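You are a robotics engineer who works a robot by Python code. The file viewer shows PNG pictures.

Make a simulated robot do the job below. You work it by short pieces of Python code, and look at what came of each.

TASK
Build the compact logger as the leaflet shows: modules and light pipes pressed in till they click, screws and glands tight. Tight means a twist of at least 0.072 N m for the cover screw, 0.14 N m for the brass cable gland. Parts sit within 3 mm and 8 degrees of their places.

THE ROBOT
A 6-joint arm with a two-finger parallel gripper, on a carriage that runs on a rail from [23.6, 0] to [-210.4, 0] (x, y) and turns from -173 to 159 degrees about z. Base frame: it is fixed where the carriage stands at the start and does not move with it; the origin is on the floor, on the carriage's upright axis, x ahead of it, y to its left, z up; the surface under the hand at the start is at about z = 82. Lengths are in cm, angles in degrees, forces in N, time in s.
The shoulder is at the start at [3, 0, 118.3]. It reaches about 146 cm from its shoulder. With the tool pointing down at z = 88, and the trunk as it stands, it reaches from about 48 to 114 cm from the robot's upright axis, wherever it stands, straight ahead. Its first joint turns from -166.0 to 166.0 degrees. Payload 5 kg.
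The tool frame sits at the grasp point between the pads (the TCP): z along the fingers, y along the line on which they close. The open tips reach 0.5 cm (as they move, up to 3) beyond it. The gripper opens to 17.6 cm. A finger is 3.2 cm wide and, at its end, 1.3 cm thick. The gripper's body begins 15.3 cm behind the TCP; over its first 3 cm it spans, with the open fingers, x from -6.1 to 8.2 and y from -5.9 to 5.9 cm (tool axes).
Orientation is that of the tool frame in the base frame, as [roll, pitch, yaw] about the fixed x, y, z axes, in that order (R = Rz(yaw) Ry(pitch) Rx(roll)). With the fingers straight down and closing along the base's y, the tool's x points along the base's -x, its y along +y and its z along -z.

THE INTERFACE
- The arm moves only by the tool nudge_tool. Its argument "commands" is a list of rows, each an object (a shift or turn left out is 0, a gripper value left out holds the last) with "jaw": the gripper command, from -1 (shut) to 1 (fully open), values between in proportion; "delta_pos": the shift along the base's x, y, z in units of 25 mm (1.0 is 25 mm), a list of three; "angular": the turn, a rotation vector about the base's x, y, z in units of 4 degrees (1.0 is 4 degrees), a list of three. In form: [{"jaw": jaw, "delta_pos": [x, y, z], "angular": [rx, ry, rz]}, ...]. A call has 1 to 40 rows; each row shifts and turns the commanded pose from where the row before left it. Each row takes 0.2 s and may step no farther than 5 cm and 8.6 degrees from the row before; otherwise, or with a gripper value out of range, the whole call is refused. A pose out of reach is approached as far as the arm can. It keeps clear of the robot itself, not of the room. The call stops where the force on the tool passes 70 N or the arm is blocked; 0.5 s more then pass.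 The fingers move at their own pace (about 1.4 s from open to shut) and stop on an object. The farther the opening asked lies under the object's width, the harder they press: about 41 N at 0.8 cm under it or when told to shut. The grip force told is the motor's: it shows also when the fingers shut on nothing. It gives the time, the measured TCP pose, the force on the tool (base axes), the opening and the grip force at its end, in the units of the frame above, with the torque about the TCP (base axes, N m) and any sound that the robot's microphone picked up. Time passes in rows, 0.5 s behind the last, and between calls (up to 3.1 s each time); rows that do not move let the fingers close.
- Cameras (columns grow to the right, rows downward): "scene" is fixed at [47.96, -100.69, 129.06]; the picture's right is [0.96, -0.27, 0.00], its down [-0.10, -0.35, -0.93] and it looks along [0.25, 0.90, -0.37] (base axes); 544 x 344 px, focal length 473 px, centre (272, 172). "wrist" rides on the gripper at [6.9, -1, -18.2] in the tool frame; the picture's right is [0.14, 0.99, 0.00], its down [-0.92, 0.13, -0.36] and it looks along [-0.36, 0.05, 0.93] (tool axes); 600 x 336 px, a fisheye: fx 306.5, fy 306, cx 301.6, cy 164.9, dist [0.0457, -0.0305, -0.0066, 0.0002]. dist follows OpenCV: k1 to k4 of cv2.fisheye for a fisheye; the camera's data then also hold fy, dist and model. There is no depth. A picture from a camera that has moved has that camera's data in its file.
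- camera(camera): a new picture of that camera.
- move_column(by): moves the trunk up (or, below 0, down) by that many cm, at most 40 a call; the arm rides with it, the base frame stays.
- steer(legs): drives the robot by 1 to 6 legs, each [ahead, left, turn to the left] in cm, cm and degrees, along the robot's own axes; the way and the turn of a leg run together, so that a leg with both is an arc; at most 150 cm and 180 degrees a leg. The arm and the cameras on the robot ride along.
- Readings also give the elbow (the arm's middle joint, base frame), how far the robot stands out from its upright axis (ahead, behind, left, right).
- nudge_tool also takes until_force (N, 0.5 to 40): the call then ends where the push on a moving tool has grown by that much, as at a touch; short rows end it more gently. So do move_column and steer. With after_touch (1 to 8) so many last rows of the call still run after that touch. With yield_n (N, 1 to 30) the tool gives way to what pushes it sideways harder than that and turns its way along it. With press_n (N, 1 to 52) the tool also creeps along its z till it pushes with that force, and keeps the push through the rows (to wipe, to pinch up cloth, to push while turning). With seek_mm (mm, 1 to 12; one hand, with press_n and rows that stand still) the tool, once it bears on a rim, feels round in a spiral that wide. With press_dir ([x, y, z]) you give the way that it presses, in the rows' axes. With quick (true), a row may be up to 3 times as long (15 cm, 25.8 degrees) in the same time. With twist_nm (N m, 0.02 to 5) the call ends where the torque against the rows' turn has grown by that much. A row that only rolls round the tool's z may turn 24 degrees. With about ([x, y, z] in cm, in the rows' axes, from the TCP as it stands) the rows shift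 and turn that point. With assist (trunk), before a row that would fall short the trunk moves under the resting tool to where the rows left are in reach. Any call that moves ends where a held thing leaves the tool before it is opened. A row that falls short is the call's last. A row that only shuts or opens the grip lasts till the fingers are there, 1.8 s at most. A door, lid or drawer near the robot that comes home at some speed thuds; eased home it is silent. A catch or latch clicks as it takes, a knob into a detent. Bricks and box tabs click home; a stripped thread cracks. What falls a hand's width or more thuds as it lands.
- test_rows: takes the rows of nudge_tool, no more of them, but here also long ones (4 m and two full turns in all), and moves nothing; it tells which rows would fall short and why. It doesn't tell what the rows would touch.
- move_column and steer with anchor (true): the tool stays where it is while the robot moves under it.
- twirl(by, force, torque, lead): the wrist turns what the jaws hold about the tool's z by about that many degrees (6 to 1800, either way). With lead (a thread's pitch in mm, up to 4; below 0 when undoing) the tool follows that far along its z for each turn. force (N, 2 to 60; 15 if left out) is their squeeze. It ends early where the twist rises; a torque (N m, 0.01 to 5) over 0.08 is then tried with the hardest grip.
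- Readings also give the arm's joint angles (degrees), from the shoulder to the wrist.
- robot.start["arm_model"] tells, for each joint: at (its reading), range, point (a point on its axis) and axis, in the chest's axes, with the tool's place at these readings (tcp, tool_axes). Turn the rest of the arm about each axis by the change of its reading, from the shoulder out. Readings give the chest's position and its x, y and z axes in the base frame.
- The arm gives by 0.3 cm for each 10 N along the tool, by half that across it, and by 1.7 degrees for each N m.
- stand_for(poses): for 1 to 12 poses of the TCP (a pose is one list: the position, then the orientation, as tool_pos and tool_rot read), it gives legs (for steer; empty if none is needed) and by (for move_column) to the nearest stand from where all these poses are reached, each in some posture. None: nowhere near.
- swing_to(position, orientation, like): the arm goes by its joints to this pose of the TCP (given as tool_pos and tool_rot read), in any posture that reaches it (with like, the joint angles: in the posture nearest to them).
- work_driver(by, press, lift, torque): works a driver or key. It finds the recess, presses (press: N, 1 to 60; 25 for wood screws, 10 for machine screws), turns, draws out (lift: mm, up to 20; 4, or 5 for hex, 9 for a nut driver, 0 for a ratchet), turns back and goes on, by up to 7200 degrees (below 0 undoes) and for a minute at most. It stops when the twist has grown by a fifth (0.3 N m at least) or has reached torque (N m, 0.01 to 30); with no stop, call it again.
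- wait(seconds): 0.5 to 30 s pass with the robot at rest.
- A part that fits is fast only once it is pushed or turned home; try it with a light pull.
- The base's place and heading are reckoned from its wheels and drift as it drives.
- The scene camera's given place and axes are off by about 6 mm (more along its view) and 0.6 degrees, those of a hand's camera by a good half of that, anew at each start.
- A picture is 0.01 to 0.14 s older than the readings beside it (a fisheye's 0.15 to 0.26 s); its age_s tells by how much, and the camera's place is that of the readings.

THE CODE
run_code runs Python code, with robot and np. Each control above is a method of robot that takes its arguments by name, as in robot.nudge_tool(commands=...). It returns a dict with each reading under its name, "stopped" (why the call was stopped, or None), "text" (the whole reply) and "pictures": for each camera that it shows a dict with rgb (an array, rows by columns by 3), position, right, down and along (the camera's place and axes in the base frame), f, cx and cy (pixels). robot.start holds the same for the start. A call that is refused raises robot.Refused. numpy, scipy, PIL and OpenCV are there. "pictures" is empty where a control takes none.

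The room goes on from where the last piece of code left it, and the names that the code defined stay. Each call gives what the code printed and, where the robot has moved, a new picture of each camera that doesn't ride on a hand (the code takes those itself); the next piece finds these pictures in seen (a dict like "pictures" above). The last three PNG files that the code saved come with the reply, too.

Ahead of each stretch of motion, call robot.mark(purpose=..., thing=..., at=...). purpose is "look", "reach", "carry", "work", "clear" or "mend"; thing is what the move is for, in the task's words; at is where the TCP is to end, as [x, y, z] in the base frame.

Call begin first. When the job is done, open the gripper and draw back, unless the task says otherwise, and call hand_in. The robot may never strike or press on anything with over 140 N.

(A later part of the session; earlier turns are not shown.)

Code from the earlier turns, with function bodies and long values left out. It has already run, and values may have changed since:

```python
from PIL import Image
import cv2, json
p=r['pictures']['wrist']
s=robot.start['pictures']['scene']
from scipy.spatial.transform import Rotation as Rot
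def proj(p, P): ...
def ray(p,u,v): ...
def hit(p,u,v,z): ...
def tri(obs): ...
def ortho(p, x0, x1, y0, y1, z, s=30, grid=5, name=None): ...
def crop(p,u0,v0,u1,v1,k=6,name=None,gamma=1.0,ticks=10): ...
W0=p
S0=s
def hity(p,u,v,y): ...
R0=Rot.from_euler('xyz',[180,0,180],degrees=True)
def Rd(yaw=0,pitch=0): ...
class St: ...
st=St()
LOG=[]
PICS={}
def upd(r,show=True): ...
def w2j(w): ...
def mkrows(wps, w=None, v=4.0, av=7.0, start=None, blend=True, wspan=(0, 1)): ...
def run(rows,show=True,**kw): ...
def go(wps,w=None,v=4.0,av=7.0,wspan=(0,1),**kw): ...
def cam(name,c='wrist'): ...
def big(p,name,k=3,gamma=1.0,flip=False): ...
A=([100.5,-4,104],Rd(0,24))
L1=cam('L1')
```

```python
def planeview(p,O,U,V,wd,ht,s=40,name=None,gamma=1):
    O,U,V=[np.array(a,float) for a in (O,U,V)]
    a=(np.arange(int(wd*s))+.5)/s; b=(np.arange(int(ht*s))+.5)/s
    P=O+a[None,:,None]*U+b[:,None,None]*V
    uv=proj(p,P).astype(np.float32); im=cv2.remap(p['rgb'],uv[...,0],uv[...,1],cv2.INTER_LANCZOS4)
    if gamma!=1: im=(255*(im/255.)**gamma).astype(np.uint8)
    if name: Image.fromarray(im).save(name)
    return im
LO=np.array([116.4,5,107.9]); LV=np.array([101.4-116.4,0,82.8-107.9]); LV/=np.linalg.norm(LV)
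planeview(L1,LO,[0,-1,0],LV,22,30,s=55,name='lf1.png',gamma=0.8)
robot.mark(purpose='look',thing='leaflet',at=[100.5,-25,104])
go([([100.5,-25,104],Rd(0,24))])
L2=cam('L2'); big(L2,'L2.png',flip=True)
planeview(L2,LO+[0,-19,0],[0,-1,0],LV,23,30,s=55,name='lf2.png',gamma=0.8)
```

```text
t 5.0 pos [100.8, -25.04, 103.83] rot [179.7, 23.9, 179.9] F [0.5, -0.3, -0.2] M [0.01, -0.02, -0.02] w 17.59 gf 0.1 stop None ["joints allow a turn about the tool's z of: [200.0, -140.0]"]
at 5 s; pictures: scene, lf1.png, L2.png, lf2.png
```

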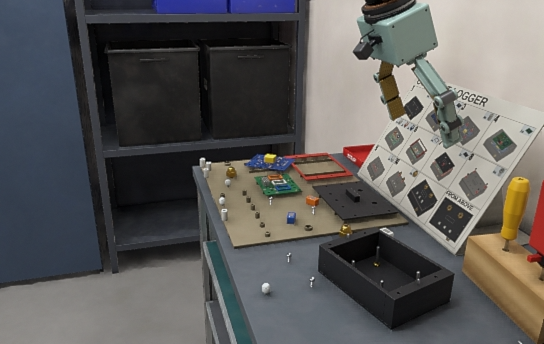

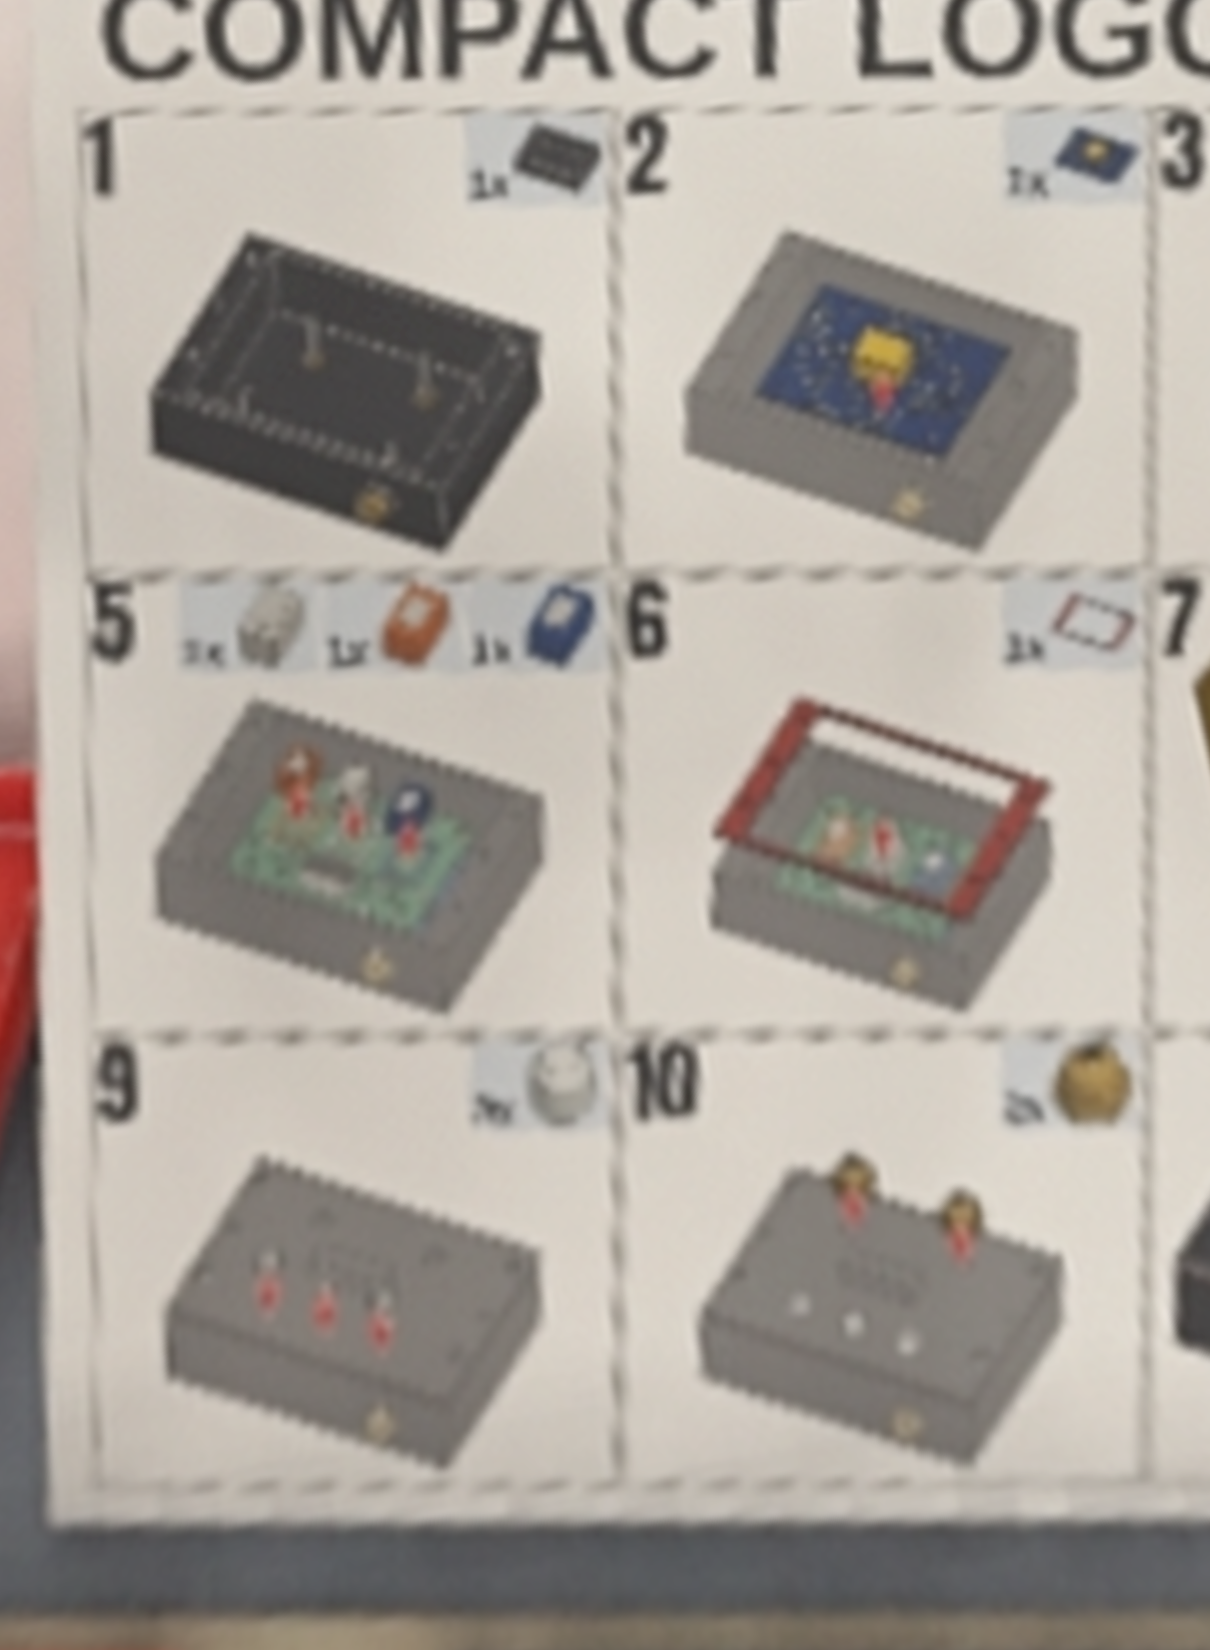

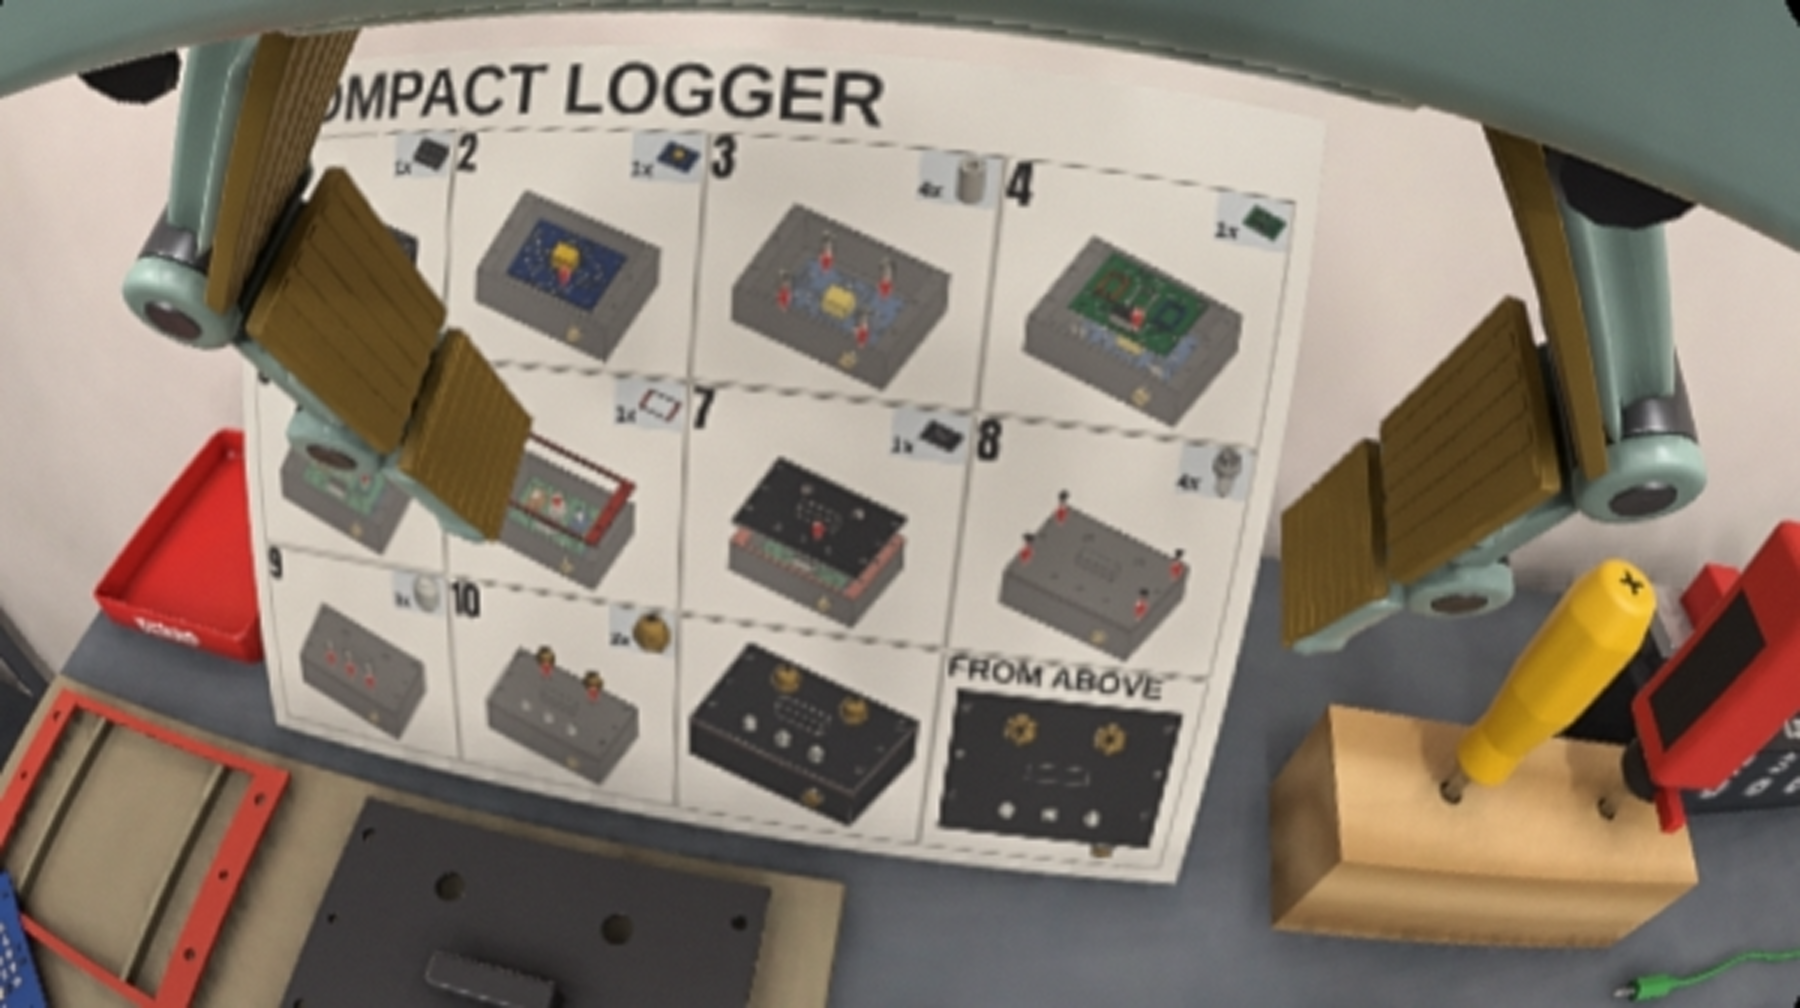

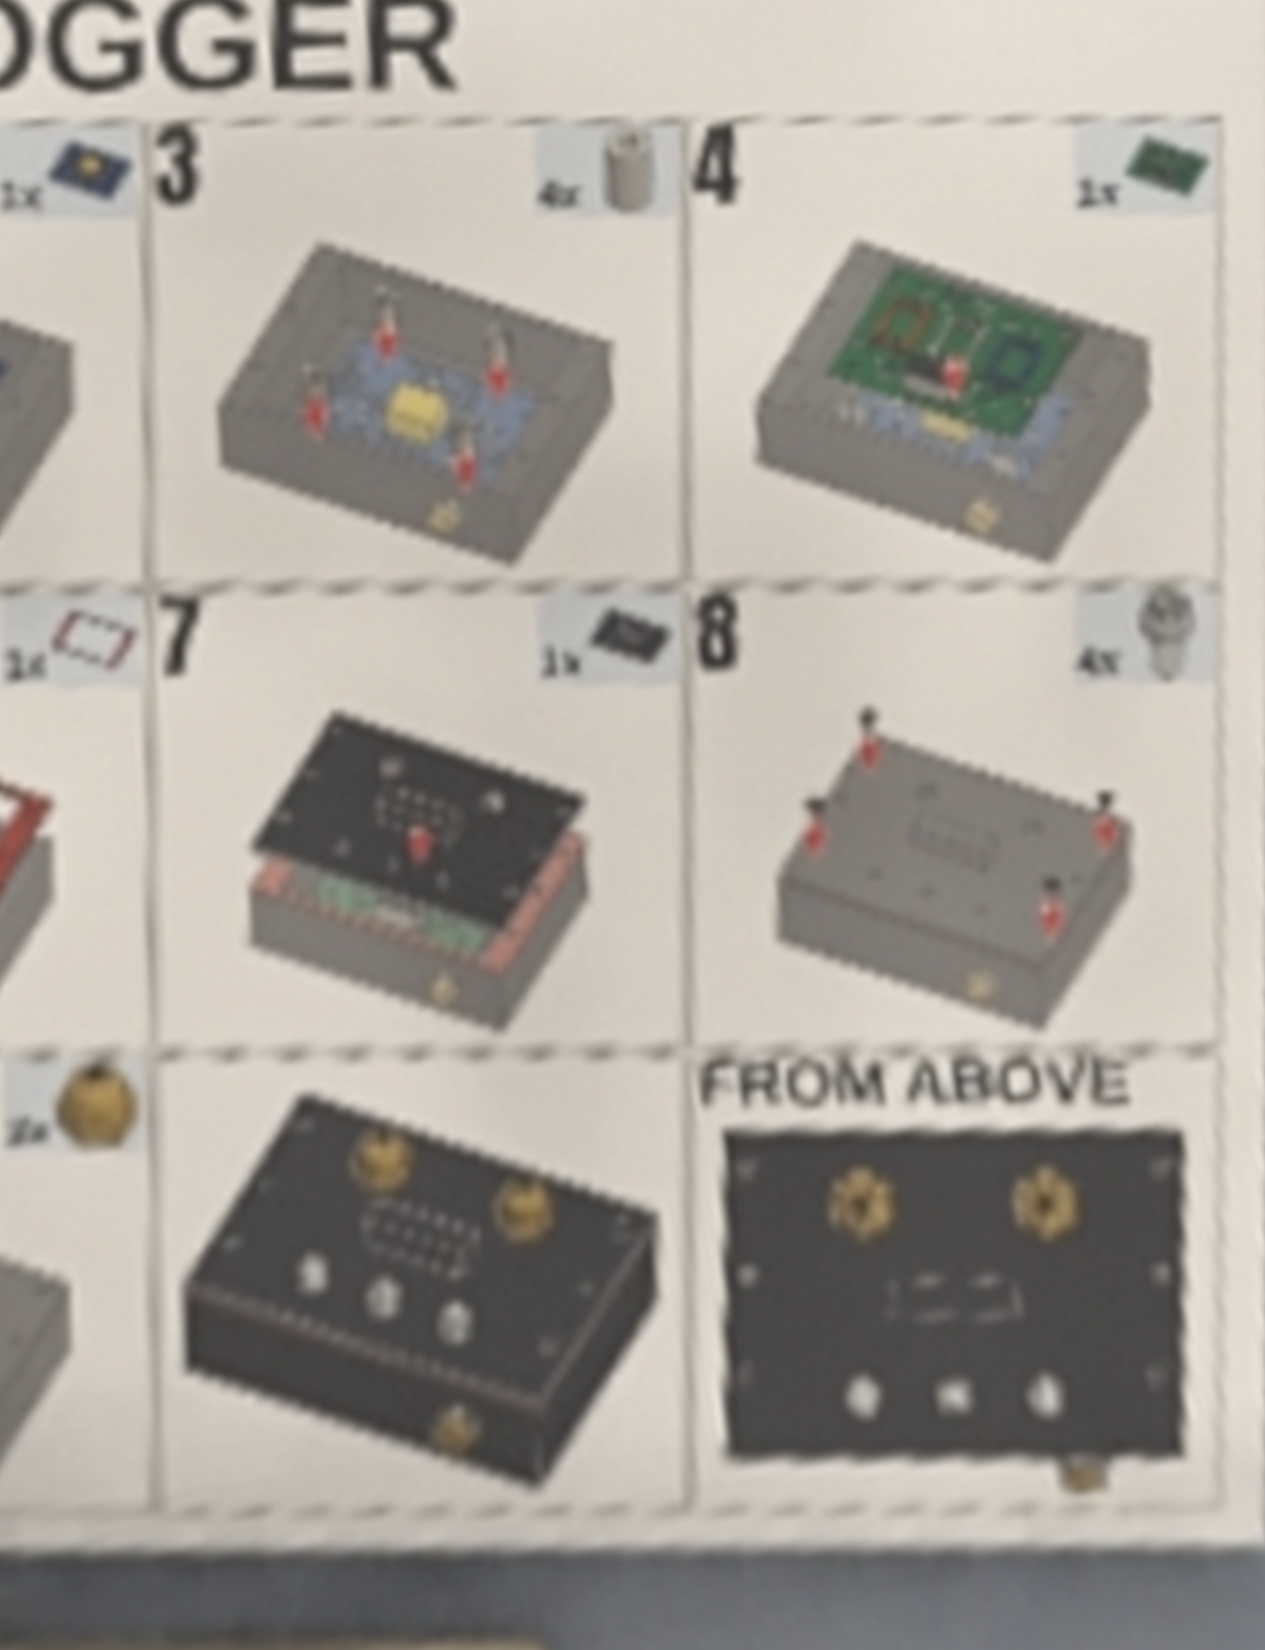

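```python
robot.mark(purpose='look',thing='case',at=[82,-41,98])
go([([82,-41,98],Rd(0))])
C1=cam('C1'); big(C1,'C1.png',gamma=0.7)
ortho(C1,68,100,-60,-22,87.7,s=40,name='o1.png')
```

```text
t 7.2 pos [81.73, -41.06, 98.11] rot [-180.0, 0.3, 179.9] F [0.7, -0.7, 0.0] M [0.0, -0.04, 0.0] w 17.59 gf 0.0 stop None ["joints allow a turn about the tool's z of: [200.0, -140.0]"]
at 7 s; pictures: scene, C1.png, o1.png
```

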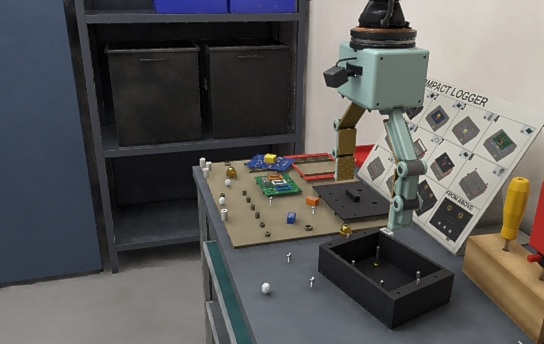

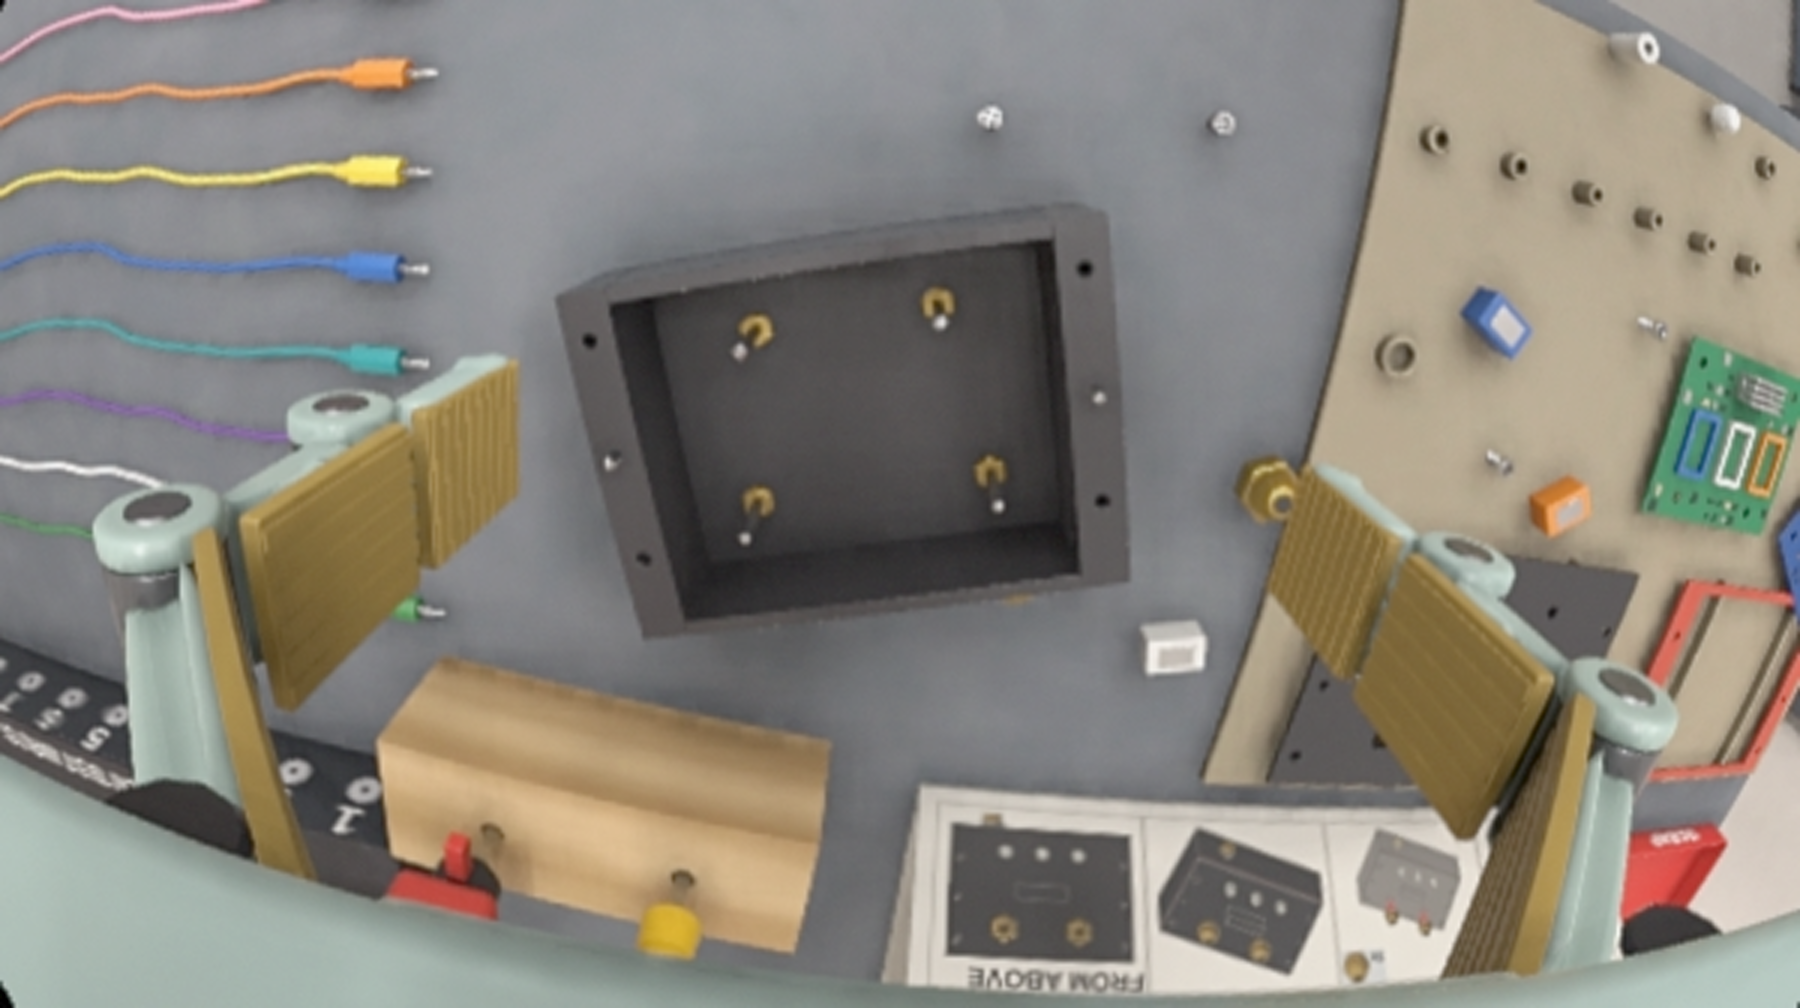

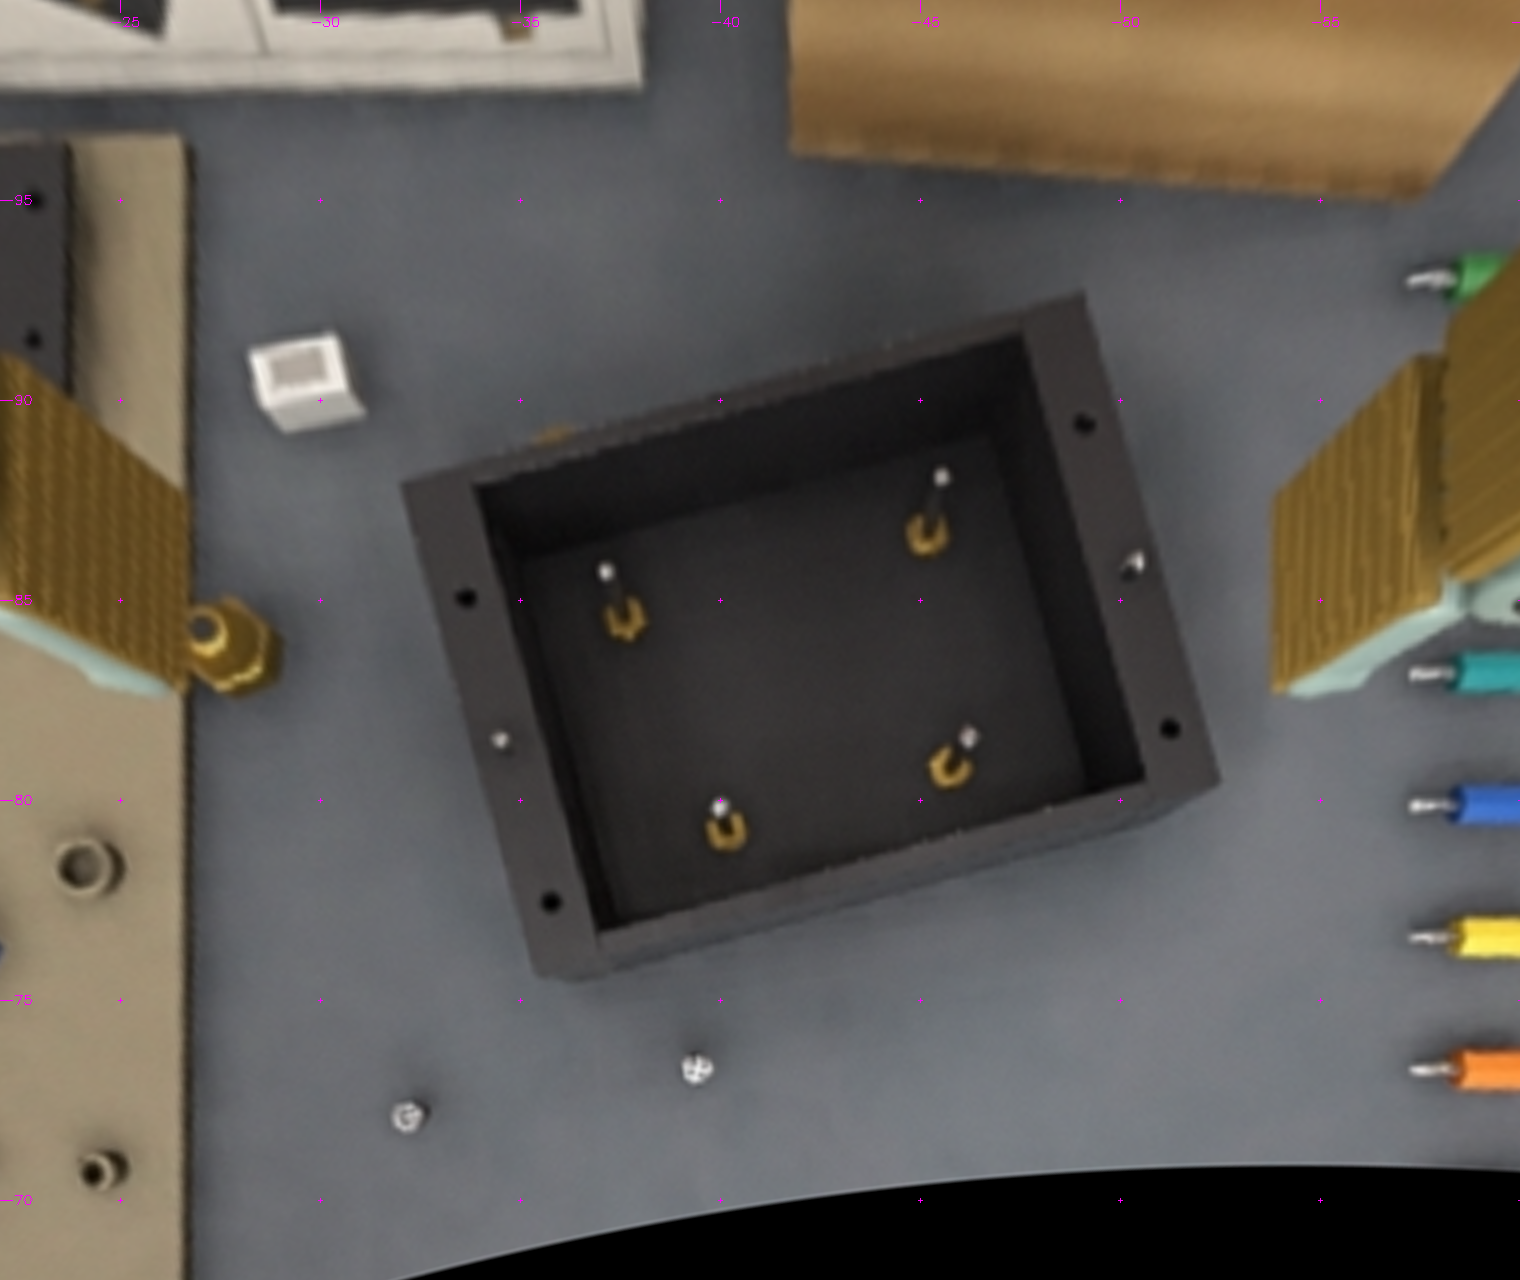

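```python
robot.mark(purpose='reach',thing='blue board',at=[80.6,16.2,87])
go([([81,-11,99],Rd(-15))])
M1=cam('M1'); big(M1,'M1.png',gamma=0.8)
go([([80.6,16.2,95],Rd(-37))],w=6.0)
B1=cam('B1'); big(B1,'B1.png',gamma=0.8)
B1s=cam('B1s','scene')
for n,p in PICS.items():
    if p.get('model'):
        Rm=p['R'].as_matrix(); print(n,(Rm.T@(p['position']-p['tcp'])).round(3),(Rm.T@p['along']).round(4),(Rm.T@p['right']).round(4))
```

```text
t 9.6 pos [81.1, -11.06, 98.92] rot [-179.4, -0.1, 165.1] F [0.2, 0.6, -0.6] M [-0.07, 0.04, 0.0] w 17.59 gf 0.0 stop None ["joints allow a turn about the tool's z of: [160.0, -180.0]"]
t 11.8 pos [80.52, 16.1, 95.19] rot [-179.8, 0.1, 142.7] F [0.1, -1.4, 0.4] M [0.07, -0.03, -0.04] w 6.02 gf 0.0 stop None ["joints allow a turn about the tool's z of: [120.0, -220.0]"]
W0 [  6.888  -0.728 -18.323] [-0.3564  0.0494  0.9331] [1.384e-01 9.904e-01 5.000e-04]
L1 [  6.837  -0.832 -18.099] [-0.3585  0.0515  0.9321] [ 0.1381  0.9905 -0.0016]
L2 [  6.982  -0.748 -18.258] [-0.3575  0.0508  0.9324] [ 1.389e-01  9.903e-01 -8.000e-04]
C1 [  7.014  -0.712 -18.197] [-0.3581  0.0489  0.9324] [1.372e-01 9.905e-01 8.000e-04]
M1 [  6.763  -0.679 -18.322] [-0.3582  0.0499  0.9323] [1.382e-01 9.904e-01 1.000e-04]
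B1 [  6.846  -0.689 -18.28 ] [-0.359   0.0495  0.9321] [1.387e-01 9.903e-01 8.000e-04]
at 12 s; pictures: scene, M1.png, B1.png
```

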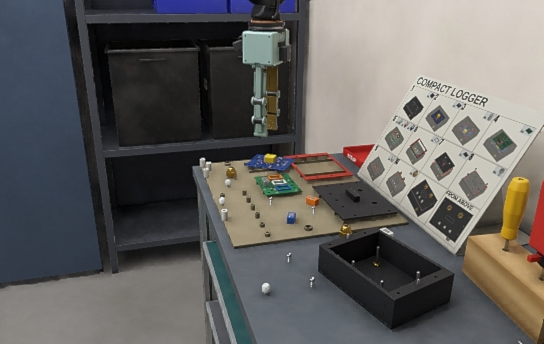

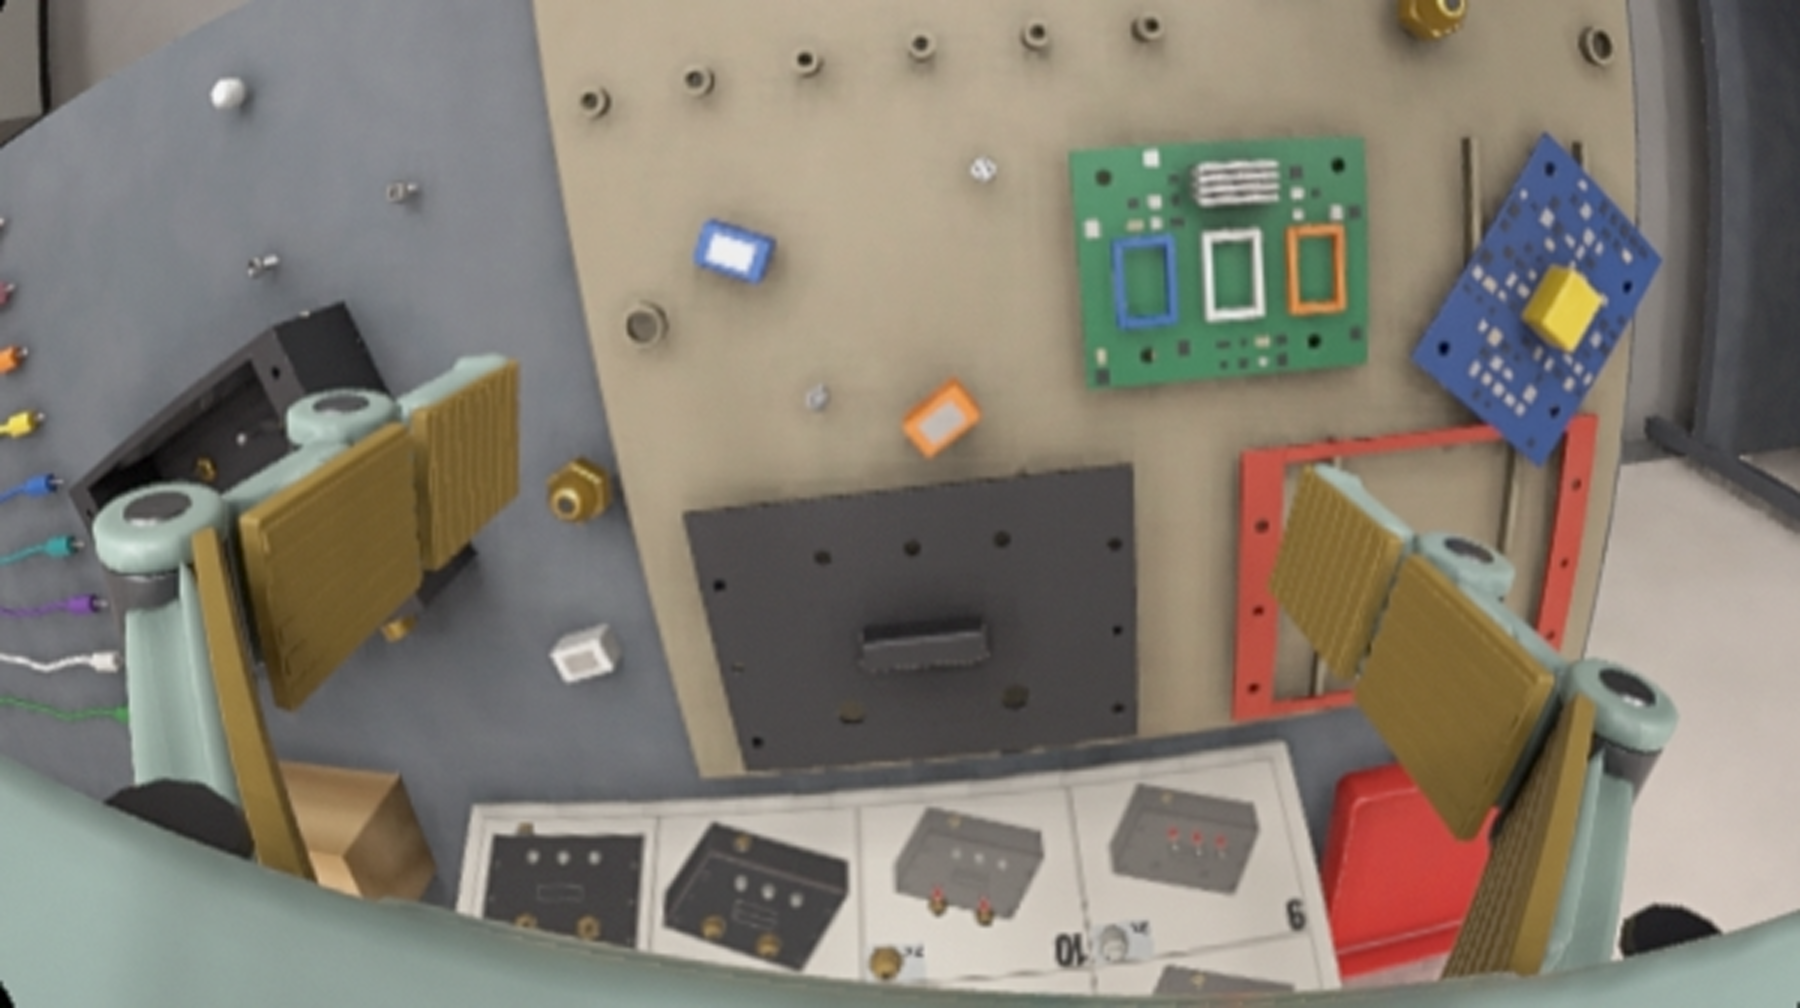

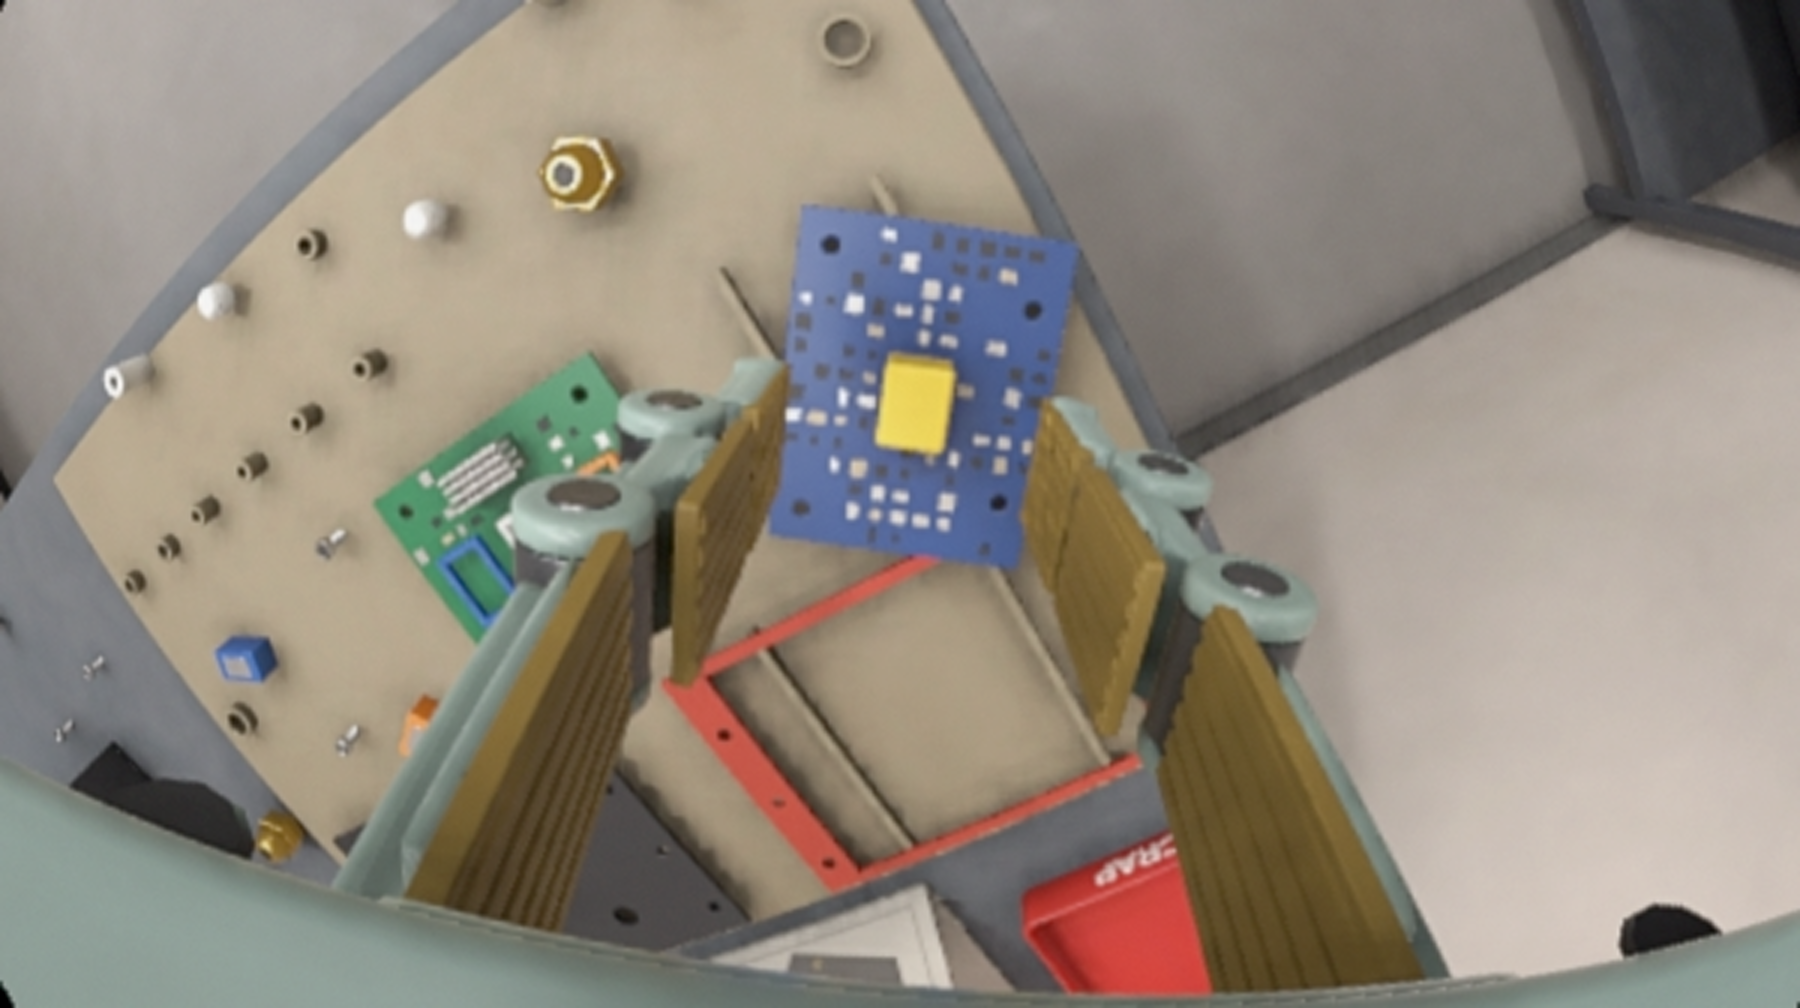

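```python
r=robot.camera(camera='wrist'); print(r['text'], r['taken']); q=r['pictures']['wrist']
print(q['position'],B1['position'],q['along'],B1['along'], np.abs(q['rgb'].astype(int)-B1['rgb']).mean())
print(st.last['text'])
r=robot.wait(seconds=0.5); print(r['text'])
r=robot.camera(camera='wrist'); q=r['pictures']['wrist']; print(q['position'],q['along'])
crop(B1s,240,90,300,175,12,'c1.png')
```

```text
taken 
[ 74.67  19.77 113.46] [ 74.67  19.77 113.46] [ 0.3149 -0.1817 -0.9316] [ 0.3149 -0.1817 -0.9316] 11.090148809523809
t: 11.8
tool_pos: [80.52, 16.1, 95.19]
tool_rot: [-179.8, 0.1, 142.7]
ft_force: [0.1, -1.4, 0.4]
moment: [0.07, -0.03, -0.04]
grip_width: 6.02
grip_force: 0.0
joint angles: [-11.9, 42.4, 0.0, 100.1, -0.4, 37.5, 49.4]
elbow: [48.91, 9.76, 163.26]
joints allow a turn about the tool's z of: [120.0, -220.0]
trunk travel left (down, up): [-15.0, 20.0]
robot x, y, heading: [0.27, -0.08, 0.2]
stands out: [87.4, 233.4, 35.2, 24.7]
chest position: [0.0, 0.01, 118.38]
chest axes: [[1.0, -0.0001, 0.0001], [0.0001, 1.0, 0.0002], [-0.0001, -0.0002, 1.0]]
t: 12.3
tool_pos: [80.68, 16.21, 95.29]
tool_rot: [-180.0, 0.0, 142.9]
ft_force: [0.9, 0.0, -0.4]
mean force: [-0.27, -0.21, -0.27]
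moment: [0.01, -0.01, 0.01]
grip_width: 6.02
grip_force: 0.0
joint angles: [-11.8, 42.4, 0.0, 100.2, 0.1, 37.4, 48.9]
elbow: [49.44, 9.64, 163.53]
trunk travel left (down, up): [-15.0, 20.0]
robot x, y, heading: [0.27, -0.08, 0.2]
stands out: [87.4, 233.4, 35.2, 24.7]
chest position: [0.01, 0.03, 118.38]
chest axes: [[1.0, 0.0, 0.0], [0.0, 1.0, 0.0], [0.0, 0.0, 1.0]]
[ 74.58  19.69 113.52] [ 0.3165 -0.1754 -0.9323]
at 12 s; pictures: scene, c1.png
```

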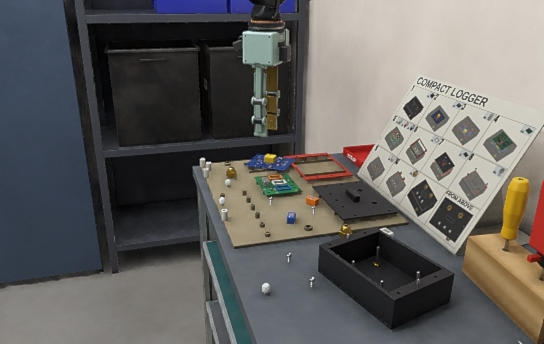

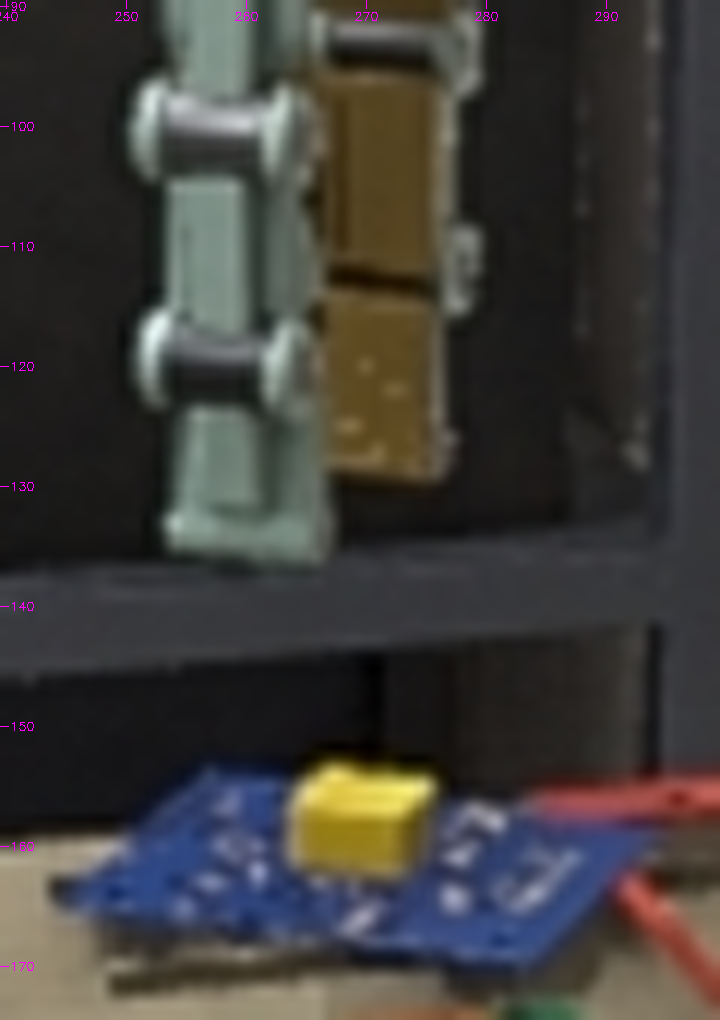

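```python
r=upd(robot.wait(seconds=0.5))
def cam(name,c='wrist',n=3):
    ps=[robot.camera(camera=c)['pictures'][c] for i in range(n)]
    p=ps[-1]; p['rgb']=np.mean([q['rgb'].astype(float) for q in ps],0).round().astype(np.uint8)
    p['tcp']=st.pos.copy(); p['R']=st.R; p['w']=st.last['grip_width']; PICS[name]=p
    cam.ps=ps
    return p
PICS['B0']=B1
B1=cam('B1'); print([ (np.abs(q['rgb'].astype(int)-B1['rgb']).mean().round(2), q['rgb'].mean().round(1),q['age_s']) for q in cam.ps], B1['position'])
crop(B1,195,100,415,240,8,'c1.png')
crop(W0,120,105,200,205,10,'c2.png')
crop(W0,410,140,490,240,10,'c3.png')
```

```text
t 12.8 pos [80.68, 16.2, 95.29] rot [179.9, -0.1, 142.9] F [-0.2, 0.4, -0.2] M [-0.02, 0.01, 0.01] w 6.02 gf 0.0 stop None ['mean force: [-0.21, -0.12, -0.17]']
[(np.float64(4.6), np.float64(130.4), 0.196), (np.float64(8.15), np.float64(134.0), 0.196), (np.float64(0.0), np.float64(125.8), 0.196)] [ 74.59  19.68 113.52]
at 13 s; pictures: scene, c1.png, c2.png, c3.png
```

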